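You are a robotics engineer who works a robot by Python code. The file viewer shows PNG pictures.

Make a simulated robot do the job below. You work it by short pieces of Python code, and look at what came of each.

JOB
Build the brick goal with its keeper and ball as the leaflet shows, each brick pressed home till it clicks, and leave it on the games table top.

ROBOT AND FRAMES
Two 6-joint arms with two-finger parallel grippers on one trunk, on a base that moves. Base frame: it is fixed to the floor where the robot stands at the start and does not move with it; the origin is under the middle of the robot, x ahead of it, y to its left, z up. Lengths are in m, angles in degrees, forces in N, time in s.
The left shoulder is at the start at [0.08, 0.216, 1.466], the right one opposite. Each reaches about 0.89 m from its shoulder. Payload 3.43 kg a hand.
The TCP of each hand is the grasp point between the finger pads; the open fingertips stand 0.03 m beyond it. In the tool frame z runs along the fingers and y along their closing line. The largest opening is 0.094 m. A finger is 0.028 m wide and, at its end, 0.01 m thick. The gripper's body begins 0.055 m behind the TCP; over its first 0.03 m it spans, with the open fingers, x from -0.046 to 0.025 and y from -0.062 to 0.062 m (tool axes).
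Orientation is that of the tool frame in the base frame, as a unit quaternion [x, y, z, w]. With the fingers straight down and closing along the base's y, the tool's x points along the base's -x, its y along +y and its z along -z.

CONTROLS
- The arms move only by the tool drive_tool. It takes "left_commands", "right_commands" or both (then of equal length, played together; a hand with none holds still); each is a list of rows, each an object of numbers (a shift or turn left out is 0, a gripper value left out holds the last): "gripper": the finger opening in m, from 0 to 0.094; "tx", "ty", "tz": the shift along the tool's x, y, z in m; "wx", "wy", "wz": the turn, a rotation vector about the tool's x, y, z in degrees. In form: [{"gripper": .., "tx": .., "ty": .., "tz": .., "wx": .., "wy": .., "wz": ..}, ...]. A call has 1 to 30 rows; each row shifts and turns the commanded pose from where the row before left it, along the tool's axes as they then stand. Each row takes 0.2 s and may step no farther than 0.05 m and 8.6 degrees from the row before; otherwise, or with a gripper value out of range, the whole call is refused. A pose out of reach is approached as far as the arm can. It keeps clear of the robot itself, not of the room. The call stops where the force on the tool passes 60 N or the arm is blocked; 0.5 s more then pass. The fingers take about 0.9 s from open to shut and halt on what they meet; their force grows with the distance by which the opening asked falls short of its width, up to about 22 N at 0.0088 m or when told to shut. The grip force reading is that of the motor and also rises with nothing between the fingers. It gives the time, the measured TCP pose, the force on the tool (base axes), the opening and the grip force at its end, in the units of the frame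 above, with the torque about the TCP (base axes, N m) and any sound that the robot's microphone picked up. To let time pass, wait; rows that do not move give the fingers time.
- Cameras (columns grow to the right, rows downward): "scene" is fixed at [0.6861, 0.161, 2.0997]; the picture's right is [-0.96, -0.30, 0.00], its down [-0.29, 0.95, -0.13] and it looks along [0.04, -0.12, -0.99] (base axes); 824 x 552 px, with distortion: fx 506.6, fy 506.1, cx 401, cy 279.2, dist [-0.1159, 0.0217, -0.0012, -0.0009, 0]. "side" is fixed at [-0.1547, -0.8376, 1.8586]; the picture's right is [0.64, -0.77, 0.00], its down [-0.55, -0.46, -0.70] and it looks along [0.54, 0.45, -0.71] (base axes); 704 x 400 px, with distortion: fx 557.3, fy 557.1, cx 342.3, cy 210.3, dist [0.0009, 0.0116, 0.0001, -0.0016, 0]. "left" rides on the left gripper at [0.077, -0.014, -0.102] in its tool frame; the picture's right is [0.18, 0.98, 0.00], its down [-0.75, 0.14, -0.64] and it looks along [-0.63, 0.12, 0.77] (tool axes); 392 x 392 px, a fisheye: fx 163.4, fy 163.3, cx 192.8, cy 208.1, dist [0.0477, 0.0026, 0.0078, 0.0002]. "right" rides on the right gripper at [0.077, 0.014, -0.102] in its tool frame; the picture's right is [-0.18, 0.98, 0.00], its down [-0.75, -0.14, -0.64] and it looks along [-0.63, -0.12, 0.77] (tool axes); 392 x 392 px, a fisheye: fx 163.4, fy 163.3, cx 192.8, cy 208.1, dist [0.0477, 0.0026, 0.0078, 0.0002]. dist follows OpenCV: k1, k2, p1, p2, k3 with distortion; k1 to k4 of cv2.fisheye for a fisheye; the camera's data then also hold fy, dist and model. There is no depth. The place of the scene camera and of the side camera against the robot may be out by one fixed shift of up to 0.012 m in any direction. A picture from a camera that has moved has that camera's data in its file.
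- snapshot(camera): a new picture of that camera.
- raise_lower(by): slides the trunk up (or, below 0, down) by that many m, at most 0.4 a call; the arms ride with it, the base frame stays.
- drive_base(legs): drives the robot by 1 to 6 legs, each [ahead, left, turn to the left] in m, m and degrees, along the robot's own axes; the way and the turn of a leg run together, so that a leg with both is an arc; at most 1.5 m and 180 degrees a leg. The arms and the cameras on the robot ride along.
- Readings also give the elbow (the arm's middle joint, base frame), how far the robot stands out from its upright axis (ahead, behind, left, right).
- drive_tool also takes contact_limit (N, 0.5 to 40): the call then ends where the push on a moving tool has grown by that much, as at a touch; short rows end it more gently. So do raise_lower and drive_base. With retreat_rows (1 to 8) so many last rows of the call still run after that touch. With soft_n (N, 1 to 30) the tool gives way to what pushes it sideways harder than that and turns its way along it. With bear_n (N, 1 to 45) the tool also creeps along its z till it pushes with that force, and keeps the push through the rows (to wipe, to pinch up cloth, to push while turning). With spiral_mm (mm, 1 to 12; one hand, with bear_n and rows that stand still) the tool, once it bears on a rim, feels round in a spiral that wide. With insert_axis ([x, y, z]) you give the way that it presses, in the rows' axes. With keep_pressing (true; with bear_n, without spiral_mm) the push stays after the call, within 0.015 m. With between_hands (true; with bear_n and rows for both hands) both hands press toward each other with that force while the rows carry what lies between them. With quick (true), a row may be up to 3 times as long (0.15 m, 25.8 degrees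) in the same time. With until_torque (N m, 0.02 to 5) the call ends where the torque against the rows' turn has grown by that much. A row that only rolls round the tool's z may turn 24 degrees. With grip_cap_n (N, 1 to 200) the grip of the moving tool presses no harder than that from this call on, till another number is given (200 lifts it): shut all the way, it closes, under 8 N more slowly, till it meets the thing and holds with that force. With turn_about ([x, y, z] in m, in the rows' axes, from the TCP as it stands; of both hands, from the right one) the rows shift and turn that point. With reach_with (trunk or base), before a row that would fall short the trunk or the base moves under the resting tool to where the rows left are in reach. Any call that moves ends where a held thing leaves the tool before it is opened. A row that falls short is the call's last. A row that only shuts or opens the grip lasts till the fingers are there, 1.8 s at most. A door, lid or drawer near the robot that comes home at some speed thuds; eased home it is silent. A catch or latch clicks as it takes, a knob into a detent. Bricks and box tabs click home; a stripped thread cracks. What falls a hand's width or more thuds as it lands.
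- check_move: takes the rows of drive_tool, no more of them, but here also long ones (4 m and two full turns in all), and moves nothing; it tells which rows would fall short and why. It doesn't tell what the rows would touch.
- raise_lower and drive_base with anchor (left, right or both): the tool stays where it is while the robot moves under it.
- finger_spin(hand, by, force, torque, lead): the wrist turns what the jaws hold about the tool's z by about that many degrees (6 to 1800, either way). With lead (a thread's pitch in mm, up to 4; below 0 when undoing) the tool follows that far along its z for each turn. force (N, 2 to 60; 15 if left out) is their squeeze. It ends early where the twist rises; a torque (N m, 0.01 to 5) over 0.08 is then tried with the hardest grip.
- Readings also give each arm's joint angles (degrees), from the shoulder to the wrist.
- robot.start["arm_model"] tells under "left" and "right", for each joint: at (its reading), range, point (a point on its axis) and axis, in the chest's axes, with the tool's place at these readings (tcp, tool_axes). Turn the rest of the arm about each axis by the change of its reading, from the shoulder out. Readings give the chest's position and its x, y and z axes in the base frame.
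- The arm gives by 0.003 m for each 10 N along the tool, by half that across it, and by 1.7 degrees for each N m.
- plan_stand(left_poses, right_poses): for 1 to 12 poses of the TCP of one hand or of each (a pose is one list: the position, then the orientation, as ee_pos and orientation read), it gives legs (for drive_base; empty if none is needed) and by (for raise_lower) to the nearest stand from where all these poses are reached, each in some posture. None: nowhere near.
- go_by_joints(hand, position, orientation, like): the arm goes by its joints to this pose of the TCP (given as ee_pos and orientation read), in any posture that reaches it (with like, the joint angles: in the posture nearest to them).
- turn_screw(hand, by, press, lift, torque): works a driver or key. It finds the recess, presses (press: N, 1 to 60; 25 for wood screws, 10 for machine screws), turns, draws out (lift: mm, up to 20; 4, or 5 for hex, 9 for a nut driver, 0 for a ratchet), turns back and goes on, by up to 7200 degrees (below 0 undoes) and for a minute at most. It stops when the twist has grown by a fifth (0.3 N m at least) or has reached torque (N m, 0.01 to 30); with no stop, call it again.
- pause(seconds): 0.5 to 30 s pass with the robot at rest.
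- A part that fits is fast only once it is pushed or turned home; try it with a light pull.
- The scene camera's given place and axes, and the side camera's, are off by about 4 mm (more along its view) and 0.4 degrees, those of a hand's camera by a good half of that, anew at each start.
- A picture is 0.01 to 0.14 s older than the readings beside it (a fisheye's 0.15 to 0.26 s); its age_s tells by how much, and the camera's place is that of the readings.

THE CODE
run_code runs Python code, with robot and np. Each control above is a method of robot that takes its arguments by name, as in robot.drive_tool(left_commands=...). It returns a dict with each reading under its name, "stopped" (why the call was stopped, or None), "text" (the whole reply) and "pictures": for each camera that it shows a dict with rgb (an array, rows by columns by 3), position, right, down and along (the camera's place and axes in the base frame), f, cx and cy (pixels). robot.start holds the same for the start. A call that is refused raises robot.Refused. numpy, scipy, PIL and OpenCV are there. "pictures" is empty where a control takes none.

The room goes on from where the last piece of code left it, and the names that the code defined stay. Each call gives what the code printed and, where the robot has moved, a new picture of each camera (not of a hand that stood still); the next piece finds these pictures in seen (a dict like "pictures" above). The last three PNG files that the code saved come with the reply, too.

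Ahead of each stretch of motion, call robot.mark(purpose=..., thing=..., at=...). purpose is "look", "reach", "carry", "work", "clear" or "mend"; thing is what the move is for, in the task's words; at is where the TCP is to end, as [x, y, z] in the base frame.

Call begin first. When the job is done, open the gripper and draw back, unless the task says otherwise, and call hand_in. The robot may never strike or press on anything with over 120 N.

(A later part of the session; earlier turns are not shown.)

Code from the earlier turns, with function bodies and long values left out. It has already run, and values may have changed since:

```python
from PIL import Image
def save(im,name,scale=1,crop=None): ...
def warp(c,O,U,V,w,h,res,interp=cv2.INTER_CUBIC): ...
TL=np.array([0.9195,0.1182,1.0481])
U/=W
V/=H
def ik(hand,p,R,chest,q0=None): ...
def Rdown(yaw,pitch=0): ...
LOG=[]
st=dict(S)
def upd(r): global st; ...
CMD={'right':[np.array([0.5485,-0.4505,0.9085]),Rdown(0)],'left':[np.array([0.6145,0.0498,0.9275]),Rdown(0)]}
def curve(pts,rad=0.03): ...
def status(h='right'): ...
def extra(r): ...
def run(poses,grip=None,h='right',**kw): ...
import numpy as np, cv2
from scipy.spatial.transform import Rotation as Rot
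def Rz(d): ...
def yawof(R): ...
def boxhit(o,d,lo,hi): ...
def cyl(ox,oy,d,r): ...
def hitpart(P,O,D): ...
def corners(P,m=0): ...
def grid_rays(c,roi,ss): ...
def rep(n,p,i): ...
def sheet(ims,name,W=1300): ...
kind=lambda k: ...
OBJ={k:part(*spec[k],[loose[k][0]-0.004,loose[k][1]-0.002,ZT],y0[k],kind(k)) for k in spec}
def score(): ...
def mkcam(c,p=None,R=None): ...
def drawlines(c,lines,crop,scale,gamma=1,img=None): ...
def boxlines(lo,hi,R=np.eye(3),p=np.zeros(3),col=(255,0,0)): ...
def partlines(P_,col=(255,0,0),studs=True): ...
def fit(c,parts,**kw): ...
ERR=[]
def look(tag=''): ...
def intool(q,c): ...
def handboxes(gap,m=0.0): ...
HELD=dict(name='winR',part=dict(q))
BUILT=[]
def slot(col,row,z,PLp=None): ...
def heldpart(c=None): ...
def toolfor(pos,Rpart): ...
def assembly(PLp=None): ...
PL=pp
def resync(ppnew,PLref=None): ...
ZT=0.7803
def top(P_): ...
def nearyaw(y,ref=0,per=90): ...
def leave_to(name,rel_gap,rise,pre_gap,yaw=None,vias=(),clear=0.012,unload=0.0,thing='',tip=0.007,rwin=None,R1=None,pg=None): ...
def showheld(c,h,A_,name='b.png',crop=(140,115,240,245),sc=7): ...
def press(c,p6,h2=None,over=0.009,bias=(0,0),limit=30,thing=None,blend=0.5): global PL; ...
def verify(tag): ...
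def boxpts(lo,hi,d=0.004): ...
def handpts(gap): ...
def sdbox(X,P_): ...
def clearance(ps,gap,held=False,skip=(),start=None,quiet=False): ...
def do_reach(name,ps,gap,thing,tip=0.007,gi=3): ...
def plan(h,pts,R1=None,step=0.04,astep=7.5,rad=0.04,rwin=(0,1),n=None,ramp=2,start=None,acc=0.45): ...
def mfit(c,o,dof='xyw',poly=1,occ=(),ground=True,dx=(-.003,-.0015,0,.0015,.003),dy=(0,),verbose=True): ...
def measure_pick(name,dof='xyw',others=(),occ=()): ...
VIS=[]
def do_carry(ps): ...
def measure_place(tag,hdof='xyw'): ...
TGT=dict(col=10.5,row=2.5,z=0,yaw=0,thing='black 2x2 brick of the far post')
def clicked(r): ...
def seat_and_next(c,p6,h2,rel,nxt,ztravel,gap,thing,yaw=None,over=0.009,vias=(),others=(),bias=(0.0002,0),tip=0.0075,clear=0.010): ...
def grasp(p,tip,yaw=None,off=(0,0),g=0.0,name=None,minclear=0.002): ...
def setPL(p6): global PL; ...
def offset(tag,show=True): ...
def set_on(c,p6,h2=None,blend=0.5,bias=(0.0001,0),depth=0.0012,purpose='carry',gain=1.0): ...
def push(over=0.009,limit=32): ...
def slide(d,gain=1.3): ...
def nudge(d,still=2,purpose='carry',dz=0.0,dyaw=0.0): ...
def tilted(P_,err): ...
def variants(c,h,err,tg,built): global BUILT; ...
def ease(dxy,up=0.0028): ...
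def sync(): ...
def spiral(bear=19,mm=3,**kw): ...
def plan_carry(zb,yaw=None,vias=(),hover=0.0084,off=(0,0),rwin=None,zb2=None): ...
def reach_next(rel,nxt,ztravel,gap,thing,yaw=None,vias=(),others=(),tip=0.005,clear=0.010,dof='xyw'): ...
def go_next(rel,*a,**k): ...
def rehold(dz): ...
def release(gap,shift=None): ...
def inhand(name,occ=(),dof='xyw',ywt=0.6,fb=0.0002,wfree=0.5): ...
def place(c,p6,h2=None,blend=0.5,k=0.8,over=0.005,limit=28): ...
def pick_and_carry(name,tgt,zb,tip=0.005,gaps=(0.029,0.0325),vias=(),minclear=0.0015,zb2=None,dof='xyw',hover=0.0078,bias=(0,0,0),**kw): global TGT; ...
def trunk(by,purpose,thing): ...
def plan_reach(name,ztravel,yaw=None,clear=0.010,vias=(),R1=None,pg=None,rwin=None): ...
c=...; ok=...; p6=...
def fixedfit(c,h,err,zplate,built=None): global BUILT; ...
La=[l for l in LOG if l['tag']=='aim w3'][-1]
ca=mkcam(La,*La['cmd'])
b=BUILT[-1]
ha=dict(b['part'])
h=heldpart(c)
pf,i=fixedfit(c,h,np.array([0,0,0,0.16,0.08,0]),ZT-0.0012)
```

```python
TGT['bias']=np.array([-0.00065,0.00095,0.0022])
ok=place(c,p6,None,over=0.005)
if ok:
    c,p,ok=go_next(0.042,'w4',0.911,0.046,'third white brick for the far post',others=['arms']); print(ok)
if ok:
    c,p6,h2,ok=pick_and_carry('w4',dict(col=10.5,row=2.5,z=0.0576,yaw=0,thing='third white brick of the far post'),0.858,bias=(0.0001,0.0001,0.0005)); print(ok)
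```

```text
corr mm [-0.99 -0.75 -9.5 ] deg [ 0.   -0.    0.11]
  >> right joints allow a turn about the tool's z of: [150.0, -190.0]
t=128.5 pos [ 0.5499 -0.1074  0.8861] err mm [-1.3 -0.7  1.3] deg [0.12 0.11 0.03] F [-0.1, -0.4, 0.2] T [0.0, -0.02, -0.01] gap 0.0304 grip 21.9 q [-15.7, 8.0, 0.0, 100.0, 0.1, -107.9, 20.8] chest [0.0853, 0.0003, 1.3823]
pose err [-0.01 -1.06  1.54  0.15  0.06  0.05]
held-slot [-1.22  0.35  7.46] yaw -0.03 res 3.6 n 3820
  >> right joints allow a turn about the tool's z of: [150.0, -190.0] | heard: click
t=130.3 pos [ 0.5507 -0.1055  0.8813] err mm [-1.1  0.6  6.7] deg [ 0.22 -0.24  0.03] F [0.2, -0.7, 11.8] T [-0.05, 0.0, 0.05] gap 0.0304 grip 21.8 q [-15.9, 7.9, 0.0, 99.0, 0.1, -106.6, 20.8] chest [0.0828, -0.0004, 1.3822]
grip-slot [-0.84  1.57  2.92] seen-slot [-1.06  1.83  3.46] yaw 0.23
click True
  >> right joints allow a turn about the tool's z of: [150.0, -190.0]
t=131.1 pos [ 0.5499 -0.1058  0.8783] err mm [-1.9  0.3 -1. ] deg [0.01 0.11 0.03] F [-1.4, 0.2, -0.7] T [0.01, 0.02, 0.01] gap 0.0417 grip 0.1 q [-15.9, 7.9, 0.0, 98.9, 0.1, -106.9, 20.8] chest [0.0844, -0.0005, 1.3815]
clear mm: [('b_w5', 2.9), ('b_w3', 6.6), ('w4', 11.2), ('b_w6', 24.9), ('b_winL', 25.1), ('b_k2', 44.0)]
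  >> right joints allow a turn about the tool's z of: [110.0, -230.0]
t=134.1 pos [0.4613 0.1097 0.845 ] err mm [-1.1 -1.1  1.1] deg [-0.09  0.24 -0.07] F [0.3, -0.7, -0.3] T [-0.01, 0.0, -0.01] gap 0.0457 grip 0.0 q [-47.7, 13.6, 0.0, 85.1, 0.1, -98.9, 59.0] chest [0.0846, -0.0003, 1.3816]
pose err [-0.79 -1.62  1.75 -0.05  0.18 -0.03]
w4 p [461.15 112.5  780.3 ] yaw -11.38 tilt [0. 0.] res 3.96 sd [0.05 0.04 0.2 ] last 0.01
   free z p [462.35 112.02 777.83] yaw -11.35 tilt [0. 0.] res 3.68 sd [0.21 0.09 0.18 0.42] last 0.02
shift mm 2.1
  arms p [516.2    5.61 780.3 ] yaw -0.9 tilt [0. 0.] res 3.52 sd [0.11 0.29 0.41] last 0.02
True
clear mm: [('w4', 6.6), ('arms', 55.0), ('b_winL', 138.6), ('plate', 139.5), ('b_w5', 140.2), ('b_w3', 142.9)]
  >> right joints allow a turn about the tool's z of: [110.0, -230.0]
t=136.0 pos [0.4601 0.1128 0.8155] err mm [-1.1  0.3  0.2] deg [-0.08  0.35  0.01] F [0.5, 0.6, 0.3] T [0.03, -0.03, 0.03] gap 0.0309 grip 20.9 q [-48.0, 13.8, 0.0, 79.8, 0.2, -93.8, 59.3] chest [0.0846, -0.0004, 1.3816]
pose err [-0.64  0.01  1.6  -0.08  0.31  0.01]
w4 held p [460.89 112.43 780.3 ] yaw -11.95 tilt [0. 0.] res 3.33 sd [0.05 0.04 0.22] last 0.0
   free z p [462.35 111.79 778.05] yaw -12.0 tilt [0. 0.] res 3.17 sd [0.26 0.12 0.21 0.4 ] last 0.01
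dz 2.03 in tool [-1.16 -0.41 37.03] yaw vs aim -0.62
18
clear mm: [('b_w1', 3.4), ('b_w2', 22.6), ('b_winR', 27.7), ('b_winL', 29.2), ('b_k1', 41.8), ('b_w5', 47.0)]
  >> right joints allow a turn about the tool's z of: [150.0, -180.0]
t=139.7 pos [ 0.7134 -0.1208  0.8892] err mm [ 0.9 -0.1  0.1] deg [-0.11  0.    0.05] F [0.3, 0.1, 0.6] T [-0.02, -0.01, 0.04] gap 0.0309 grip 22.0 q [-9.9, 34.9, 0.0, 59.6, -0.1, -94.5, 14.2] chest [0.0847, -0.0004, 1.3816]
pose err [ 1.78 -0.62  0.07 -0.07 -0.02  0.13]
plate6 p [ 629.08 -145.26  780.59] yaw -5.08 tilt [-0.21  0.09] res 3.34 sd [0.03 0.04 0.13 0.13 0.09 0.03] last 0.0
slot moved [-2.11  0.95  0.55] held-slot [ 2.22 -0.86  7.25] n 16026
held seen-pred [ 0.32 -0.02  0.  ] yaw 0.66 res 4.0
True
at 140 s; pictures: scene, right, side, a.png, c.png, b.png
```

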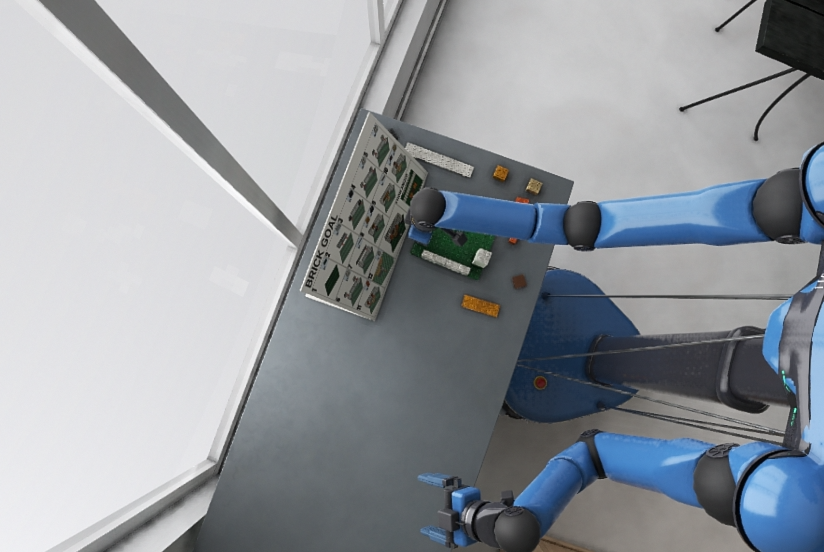

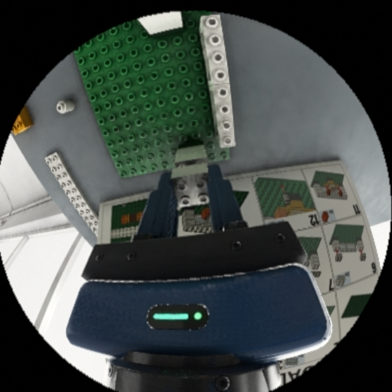

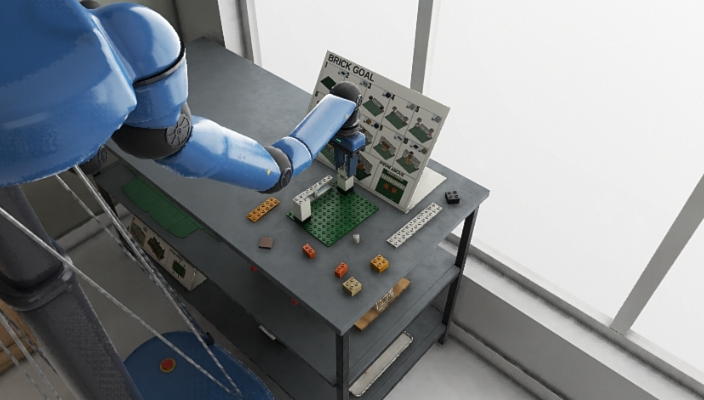

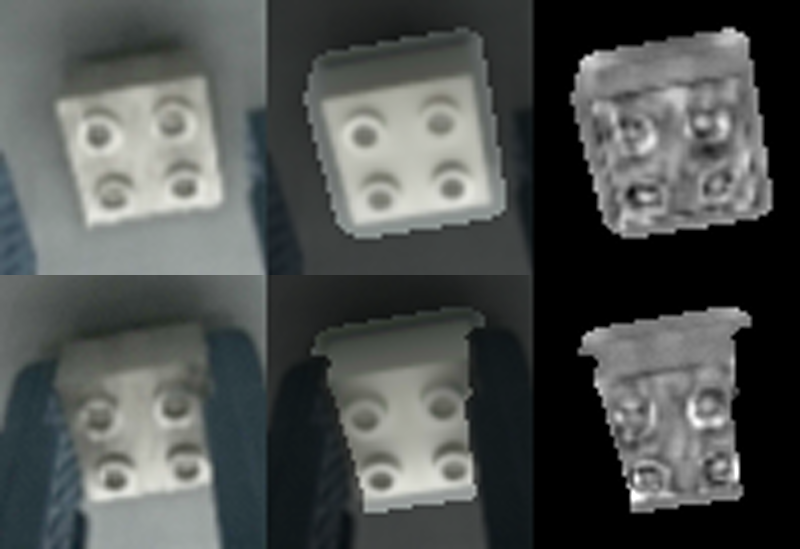

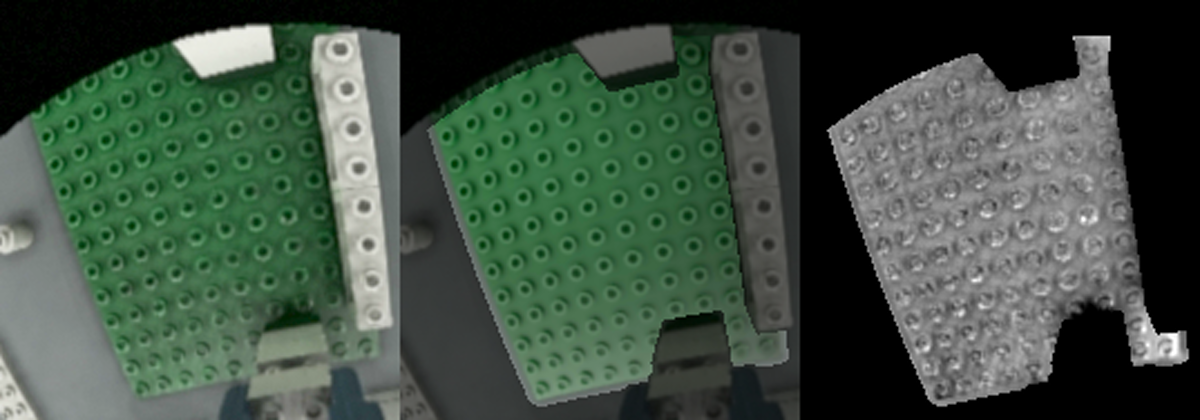

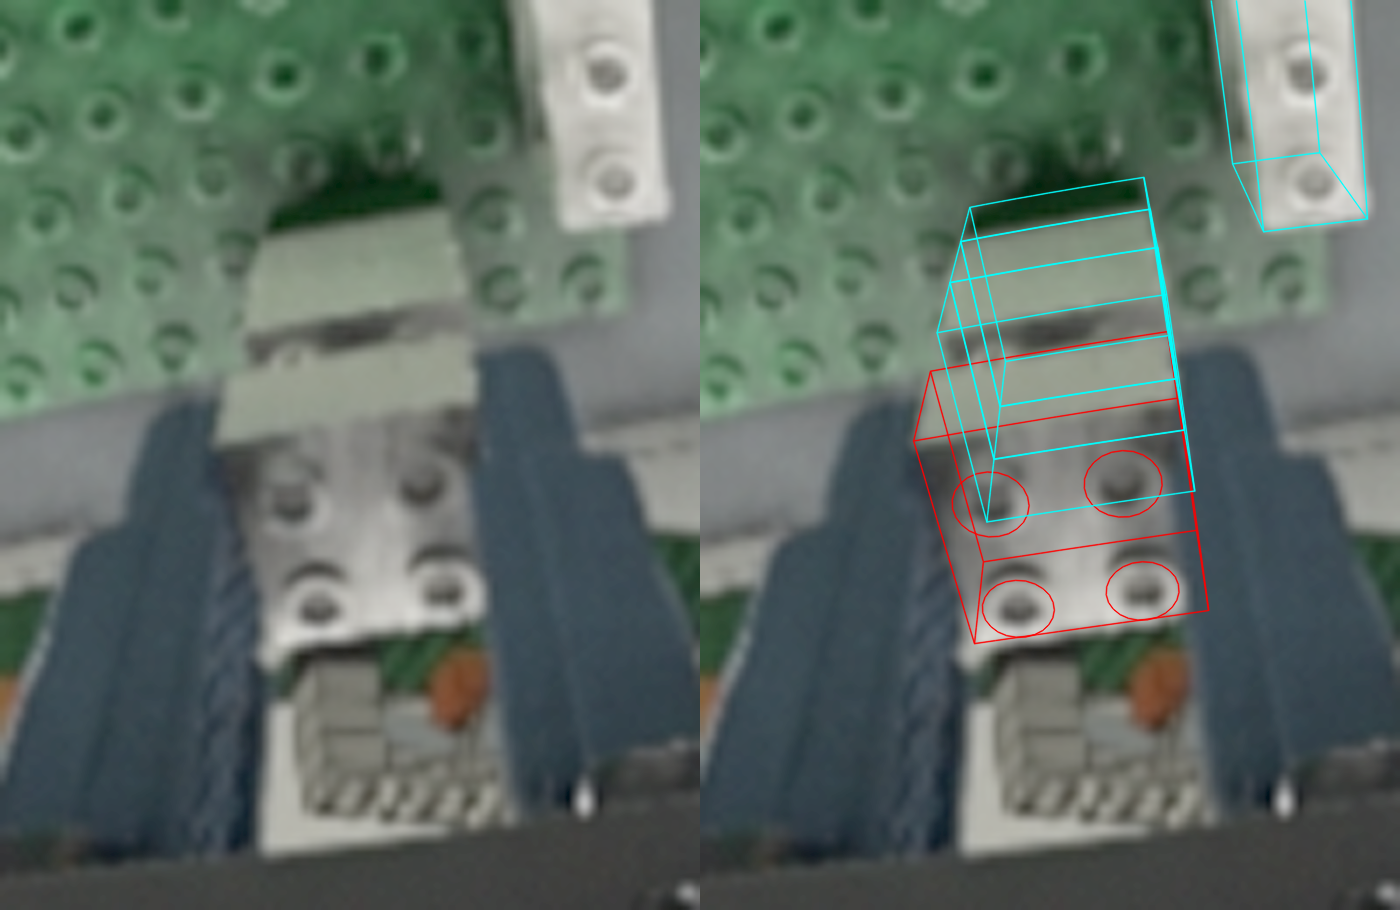

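```python
TGT['bias']=np.array([0.0003,0.0001,0.0001])
ok=place(c,p6,h2,over=0.0055)
(q,),i=fit(c,[OBJ['bar']],dof='xyw',it=14,blur0=2.5,poly=1); rep('bar',q,i); sheet([i['vis']],'a.png',700)
```

```text
corr mm [-1.36  0.45 -7.15] deg [-0.   0.  -0.2]
  >> right joints allow a turn about the tool's z of: [150.0, -180.0]
t=140.4 pos [ 0.7113 -0.12    0.8895] err mm [0.2 0.3 1.2] deg [-0.11  0.    0.24] F [0.3, 0.7, -0.5] T [-0.04, 0.04, -0.02] gap 0.0309 grip 22.0 q [-10.0, 34.3, 0.0, 60.7, -0.1, -95.0, 14.4] chest [0.0847, -0.0004, 1.3816]
pose err [ 0.15  0.39  0.57 -0.07 -0.01  0.32]
held-slot [-0.1  -0.53  8.19] yaw 0.14 res 3.4 n 16016
  >> right joints allow a turn about the tool's z of: [150.0, -180.0] | heard: click
t=142.2 pos [ 0.7106 -0.1216  0.8804] err mm [-0.9 -1.9  5.7] deg [-0.12 -0.22  0.24] F [0.0, -0.2, 10.3] T [-0.04, 0.08, -0.03] gap 0.0309 grip 22.3 q [-10.0, 34.6, 0.0, 58.5, -0.1, -93.0, 14.4] chest [0.0831, -0.0003, 1.3812]
grip-slot [ 0.41 -0.02 -0.06] seen-slot [-0.1   0.13  0.9 ] yaw 0.94
click True
bar p [ 730.91 -342.97  780.3 ] yaw -4.38 tilt [0. 0.] res 5.28 sd [0.14 0.15 0.12] last 0.01
at 142 s; pictures: scene, right, side, b.png, a.png
```

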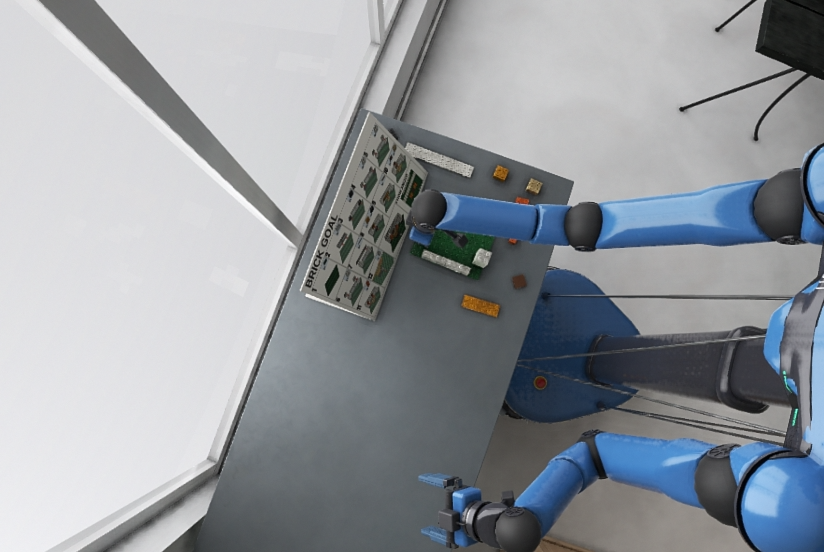

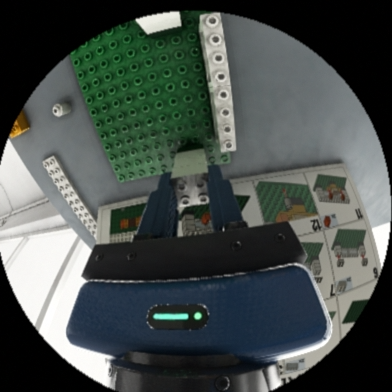

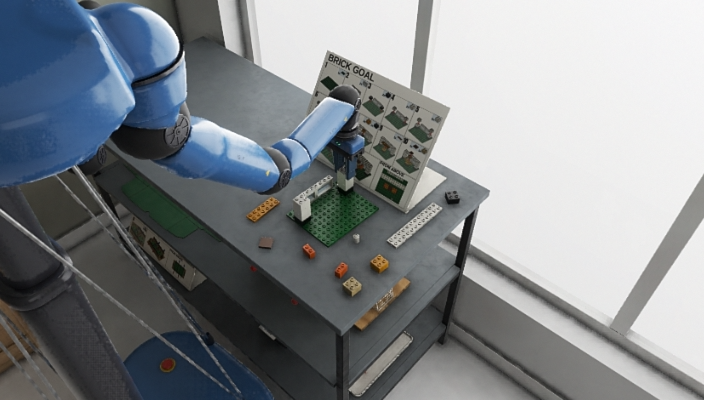

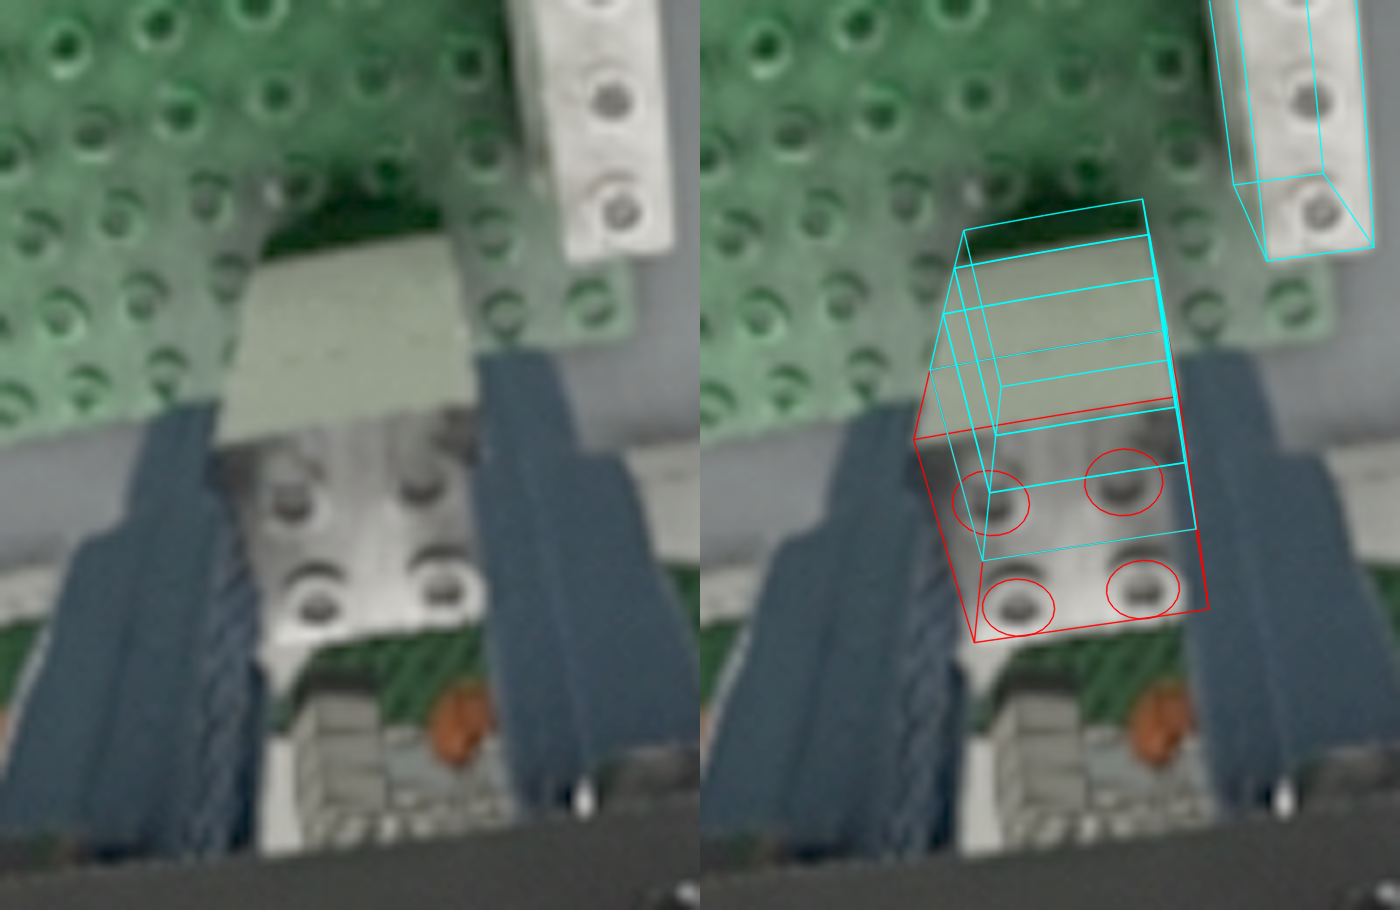

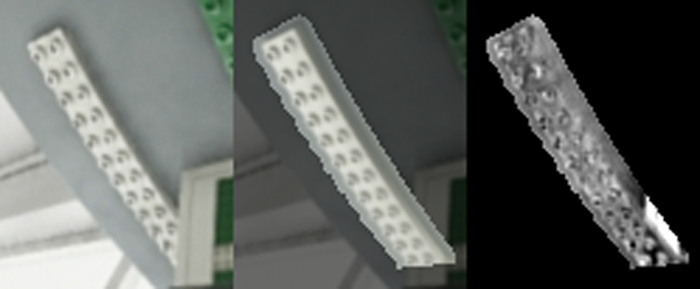

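```python
OBJ['bar']=q
release(0.042)
pg=np.r_[q['p'][:2],ZT+0.0108+0.011+0.03+0.033]
ps=plan_reach('bar',0.913,pg=pg); print(len(ps))
assert clearance(ps,0.042)>0.002
clearance([(pg-[0,0,0.055],ps[-1][1])],0.046,start=ps[-1])
do_reach('bar',ps,0.046,'white 2x12 crossbar',tip=0.001,gi=5)
trunk(-0.033,'reach','white 2x12 crossbar')
c,p,ok=measure_pick('bar'); print(ok)
A_=assembly(); (pp,),i=fit(c,A_[:1],occ=A_[1:]+[OBJ['ball']],dof='xyzw',poly=2,it=10,ss=2,blur0=2); rep('plate',pp,i)
save(c['rgb'],'b.png',3)
```

```text
>> right joints allow a turn about the tool's z of: [150.0, -180.0]
t=143.3 pos [ 0.7109 -0.1191  0.8804] err mm [-0.6  0.6  0.5] deg [-0.21  0.35  0.24] F [0.4, -0.3, 0.4] T [0.03, -0.03, 0.02] gap 0.0417 grip 0.1 q [-10.1, 34.7, 0.0, 58.4, -0.2, -93.4, 14.5] chest [0.0853, 0.0009, 1.3825]
12
clear mm: [('b_w4', 4.3), ('b_w1', 4.6), ('b_winR', 20.9), ('b_w2', 21.2), ('leaflet', 26.9), ('b_k1', 40.2)]
clear mm: [('bar', 7.0), ('leaflet', 8.9), ('plate', 72.6), ('k3', 98.3), ('ball', 99.0), ('org', 99.4)]
  >> right joints allow a turn about the tool's z of: [180.0, -160.0]
t=146.3 pos [ 0.7321 -0.3425  0.8661] err mm [1.2 0.5 1. ] deg [-0.1   0.35 -0.09] F [-0.5, -0.7, 0.4] T [-0.01, 0.0, 0.0] gap 0.0455 grip 0.1 q [12.5, 41.6, 0.0, 43.5, -0.3, -85.3, -8.1] chest [0.0852, 0.001, 1.3826]
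t=147.4 pos [ 0.7323 -0.3435  0.8343] err mm [ 1.4 -0.5  2.2] deg [-0.11  0.23 -0.09] F [-0.2, 0.6, 0.5] T [0.0, 0.01, -0.01] gap 0.0455 grip 0.1 q [12.5, 41.8, 0.0, 42.6, -0.3, -84.6, -8.1] chest [0.0854, 0.0001, 1.352]
pose err [ 1.46 -0.3   2.3  -0.13  0.18 -0.05]
bar p [ 731.9  -341.74  780.3 ] yaw -4.25 tilt [0. 0.] res 6.94 sd [0.03 0.03 0.03] last 0.0
   free z p [ 731.98 -341.87  778.23] yaw -4.24 tilt [0. 0.] res 6.21 sd [0.03 0.03 0.02 0.1 ] last 0.0
shift mm 1.6
False
plate p [ 628.83 -145.21  777.98] yaw -4.67 tilt [0. 0.] res 3.29 sd [0.07 0.13 0.14 0.06] last 0.01
at 147 s; pictures: scene, right, left, side, a.png, b.png
```

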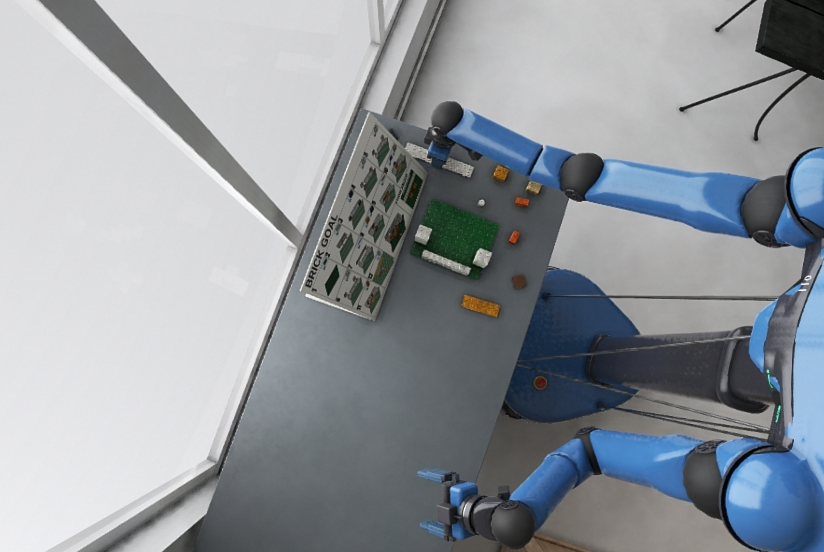

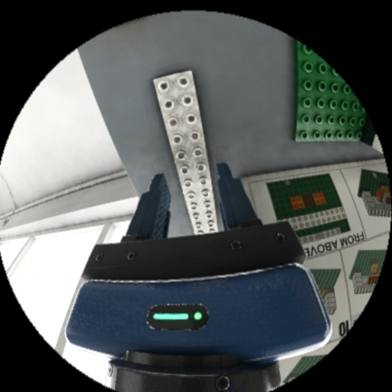

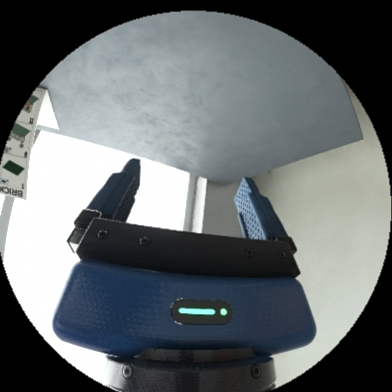

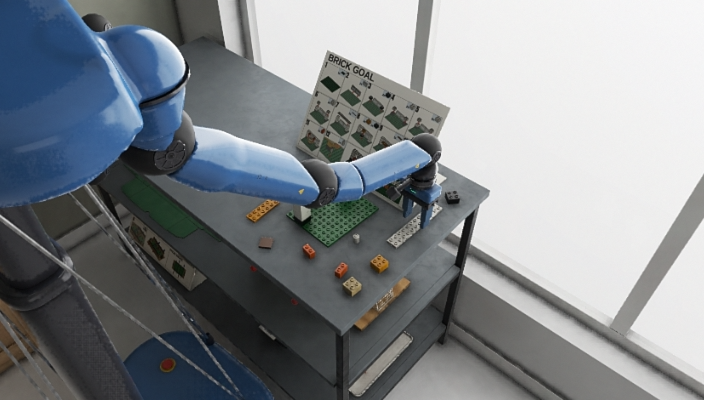

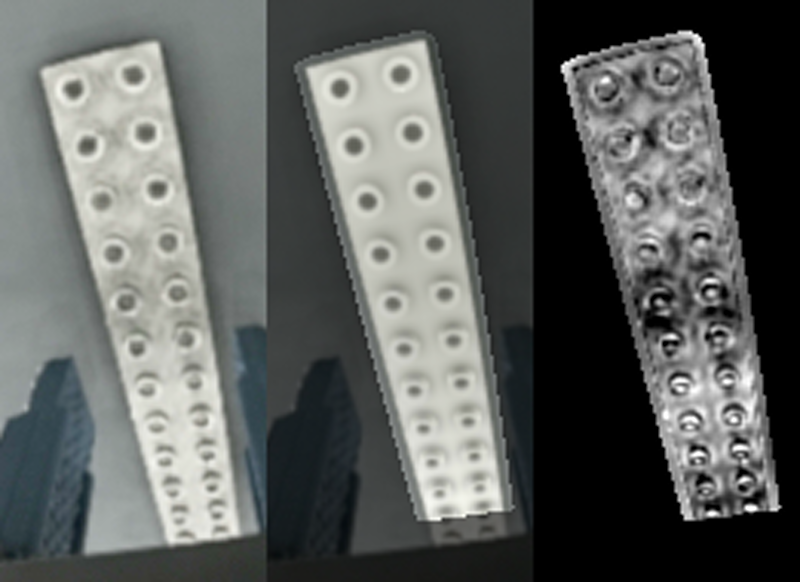

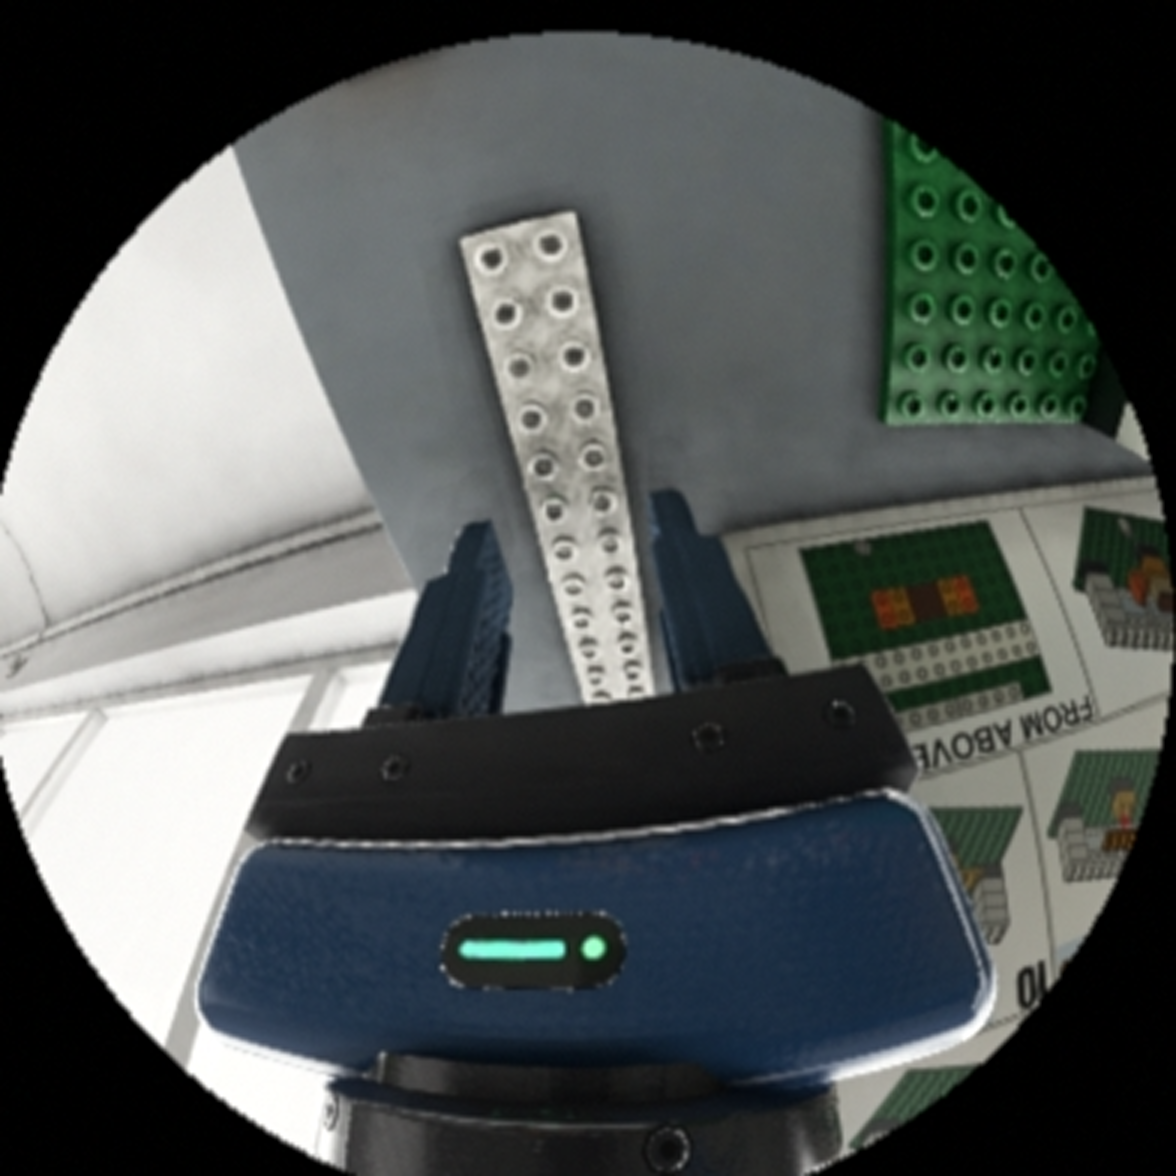

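```python
Image.fromarray(warp(c,TL+0.29*U+0.2*V,U,V,900,750,0.00015)).save('c.png')
print(np.mean(ERR[-14:],0))
CMD['right'][0]=CMD['right'][0]+[0.0003,0,0.0021]; CMD['right'][1]=Rot.from_rotvec([0,0.13,0],degrees=True).as_matrix()@CMD['right'][1]
c=look('pre bar b'); (p,),i=fit(c,[p],dof='xyw',it=8,blur0=1,poly=2); rep('bar',p,i); OBJ['bar']=p
grasp(p,0.0008)
c=look('grasp bar')
(q,),i=fit(c,[p],dof='xyzw',it=10,blur0=1.5,poly=2); rep('bar held',q,i); sheet([i['vis']],'a.png',800)
(q6,),i=fit(c,[q],dof='xyzvw',it=6,blur0=0,poly=2); rep('bar held',q6,i)
HELD.clear(); HELD.update(name='bar',part=dict(q)); HELD['p'],HELD['R']=intool(q,c); print(HELD['p']*1000,yawof(q['R'])-yawof(p['R']))
```

```text
[ 0.1751 -0.3101  1.1908  0.0262  0.1573  0.0947]
pose err [ 1.04 -0.3   0.11 -0.13  0.05 -0.05]
bar p [ 732.18 -341.88  780.3 ] yaw -4.23 tilt [0. 0.] res 5.97 sd [0.03 0.03 0.02] last 0.0
clear mm: [('bar', 6.6), ('leaflet', 7.9), ('plate', 72.1), ('k3', 98.0), ('ball', 99.9), ('org', 100.8)]
  >> right joints allow a turn about the tool's z of: [180.0, -160.0]
t=149.5 pos [ 0.7331 -0.3424  0.8114] err mm [ 0.9 -0.5  0.3] deg [ 0.    0.   -0.01] F [-0.5, 0.1, 0.3] T [0.02, 0.01, 0.02] gap 0.0309 grip 21.8 q [12.5, 43.6, 0.0, 34.9, 0.0, -78.5, -8.3] chest [0.0859, 0.0001, 1.352]
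pose err [ 0.16 -0.2  -0.25 -0.03 -0.01  0.03]
bar held p [ 733.07 -342.35  780.92] yaw -4.39 tilt [0. 0.] res 8.31 sd [0.03 0.04 0.11 0.03] last 0.0
bar held p [ 733.05 -342.37  780.86] yaw -4.43 tilt [ 0.29 -0.  ] res 8.27 sd [0.03 0.04 0.1  0.12 0.03] last 0.0
[-0.9287 -0.4095 30.1779] -0.16055985839589315
at 150 s; pictures: scene, right, side, c.png, a.png
```

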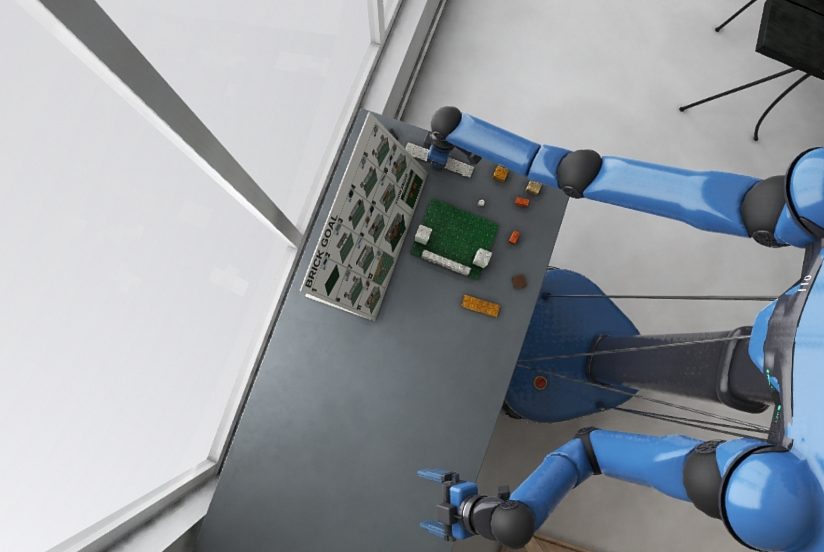

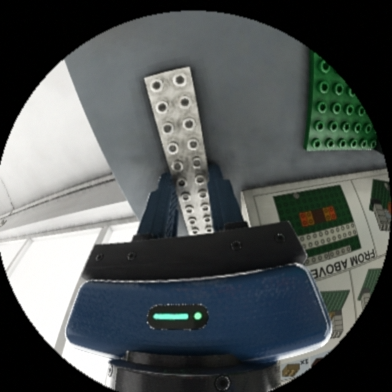

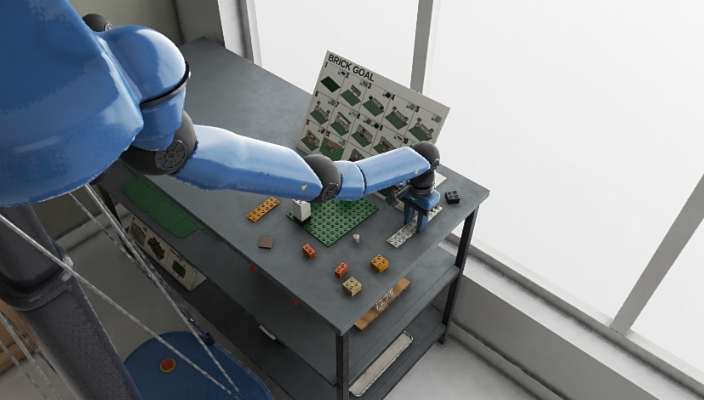

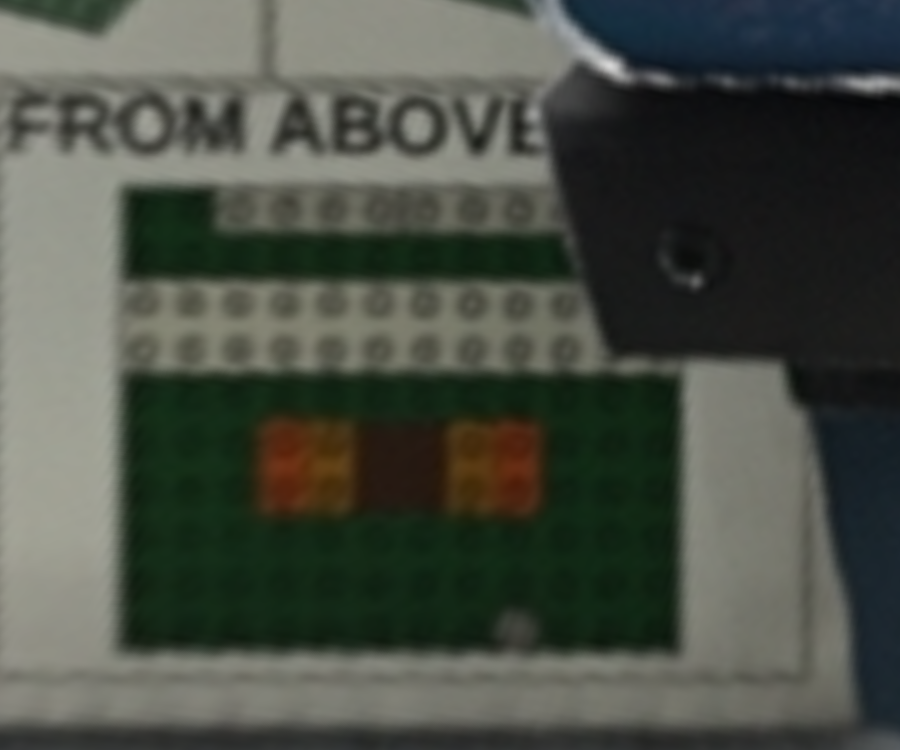

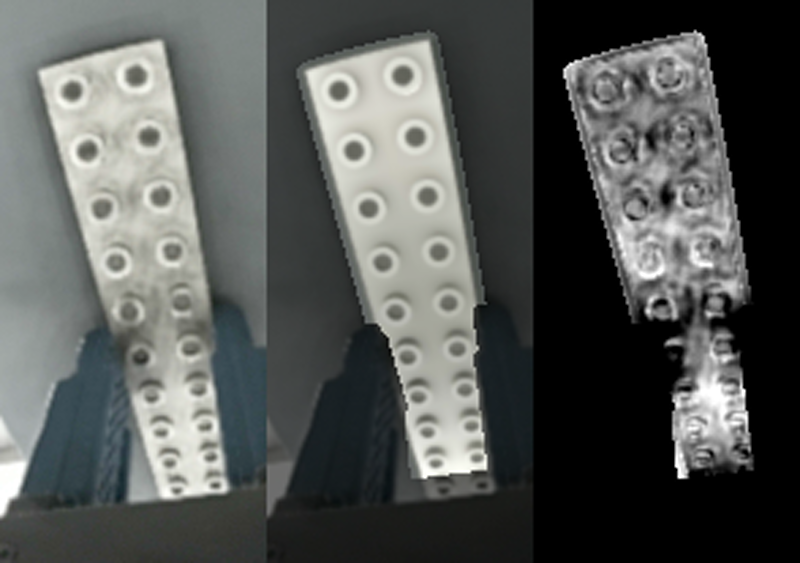

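```python
TGT=dict(col=5.5,row=2.5,z=0.0768,yaw=0,thing='white crossbar',bias=np.array([0.,0.,0.])); PL['p'][2]=ZT
pt,Rt=toolfor(slot(5.5,2.5,0.0768)+[0,0,0.0082],PL['R']); p0=CMD['right'][0]
ps=plan('right',[p0+[0,0,0.03],[0.655,-0.325,0.89],[pt[0]-0.003,-0.2,pt[2]+0.008],pt+[0,0,0.008],pt],Rt,rad=0.03,step=0.032,acc=0.28); ps=ps+[ps[-1]]*3; print(len(ps))
assert clearance(ps,0.031,held=True)>0.002
do_carry(ps)
def barfit(tag,c=None):
    c=look(tag) if c is None else c
    h=heldpart(c); A_=assembly(); oc=[h]+[OBJ[k] for k in OBJ if k!='bar']
    (h2,),i=fit(c,[h],dof='xyzw',it=8,blur0=0.7,poly=2,ground=False); print('held seen-pred',((h2['p']-h['p'])*1000).round(2),'yaw',round(yawof(h2['R'])-yawof(h['R']),2),'res',round(i['mean'],1))
    (pp,),i=fit(c,A_[:1],occ=oc+A_[1:],dof='xyzw',poly=1,it=10,ss=2,blur0=2)
    (p6,),i=fit(c,[pp],occ=oc+assembly(pp)[1:],dof='xyzuvw',poly=2,it=6,ss=2,blur0=0,prior=dict(u=.4,v=.4)); v=i['vis']
    (pf,),i=fit(c,[tilted(pp,ERR[-1])],occ=oc+assembly(pp)[1:],dof='xyzw',poly=2,it=6,ss=2,blur0=0)
    A_=assembly(pf); pj,i=fit(c,A_[:3],occ=oc+A_[3:],dof='xyzuvw',poly=2,it=6,ss=2,blur0=0,prior=dict(u=.25,v=.25))
    out={}
    for n,p_ in [('free',p6),('fixed',pf),('joint',pj[0])]:
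        e=[h['p']+h['R']@[s*0.08,0,0]-slot(5.5+5*s,2.5,0.0768,p_) for s in(-1,1)]; out[n]=e
        print(n,'near',(e[0]*1000).round(2),'far',(e[1]*1000).round(2),'tilt',np.degrees(p_['R'][:2,2]).round(2),'z',round(p_['p'][2],4))
    sheet([i['vis']],'c.png',1400); showheld(c,h,assembly(pj[0])[1:],crop=(125,45,265,245),sc=5)
    return c,pj[0],out
c,p6,out=barfit('preplace bar')
```

```text
18
clear mm: [('b_w5', 3.8), ('b_w4', 3.8), ('leaflet', 10.5), ('b_w1', 23.0), ('b_w3', 23.0), ('k3', 24.6)]
  >> right joints allow a turn about the tool's z of: [150.0, -190.0]
t=153.2 pos [ 0.631  -0.1116  0.9015] err mm [ 0.2  1.2 -0.4] deg [ 0.11 -0.    0.11] F [0.0, -0.7, -1.0] T [0.0, 0.0, 0.01] gap 0.0309 grip 21.9 q [-12.4, 21.6, 0.0, 89.1, 0.1, -110.7, 17.2] chest [0.0858, 0.0002, 1.352]
pose err [ 0.68  0.12 -0.58  0.18  0.01  0.14]
held seen-pred [0.02 0.02 0.02] yaw 0.01 res 8.5
free near [0.46 0.93 7.31] far [0.45 0.79 6.42] tilt [-0.33 -0.09] z 0.7816
fixed near [-0.02  0.29  7.71] far [-0.02  0.3   7.6 ] tilt [-0.01  0.35] z 0.781
joint near [-0.02  0.12  7.22] far [-0.01  0.2   7.1 ] tilt [-0.02  0.3 ] z 0.7815
at 153 s; pictures: scene, right, side, c.png, b.png
```

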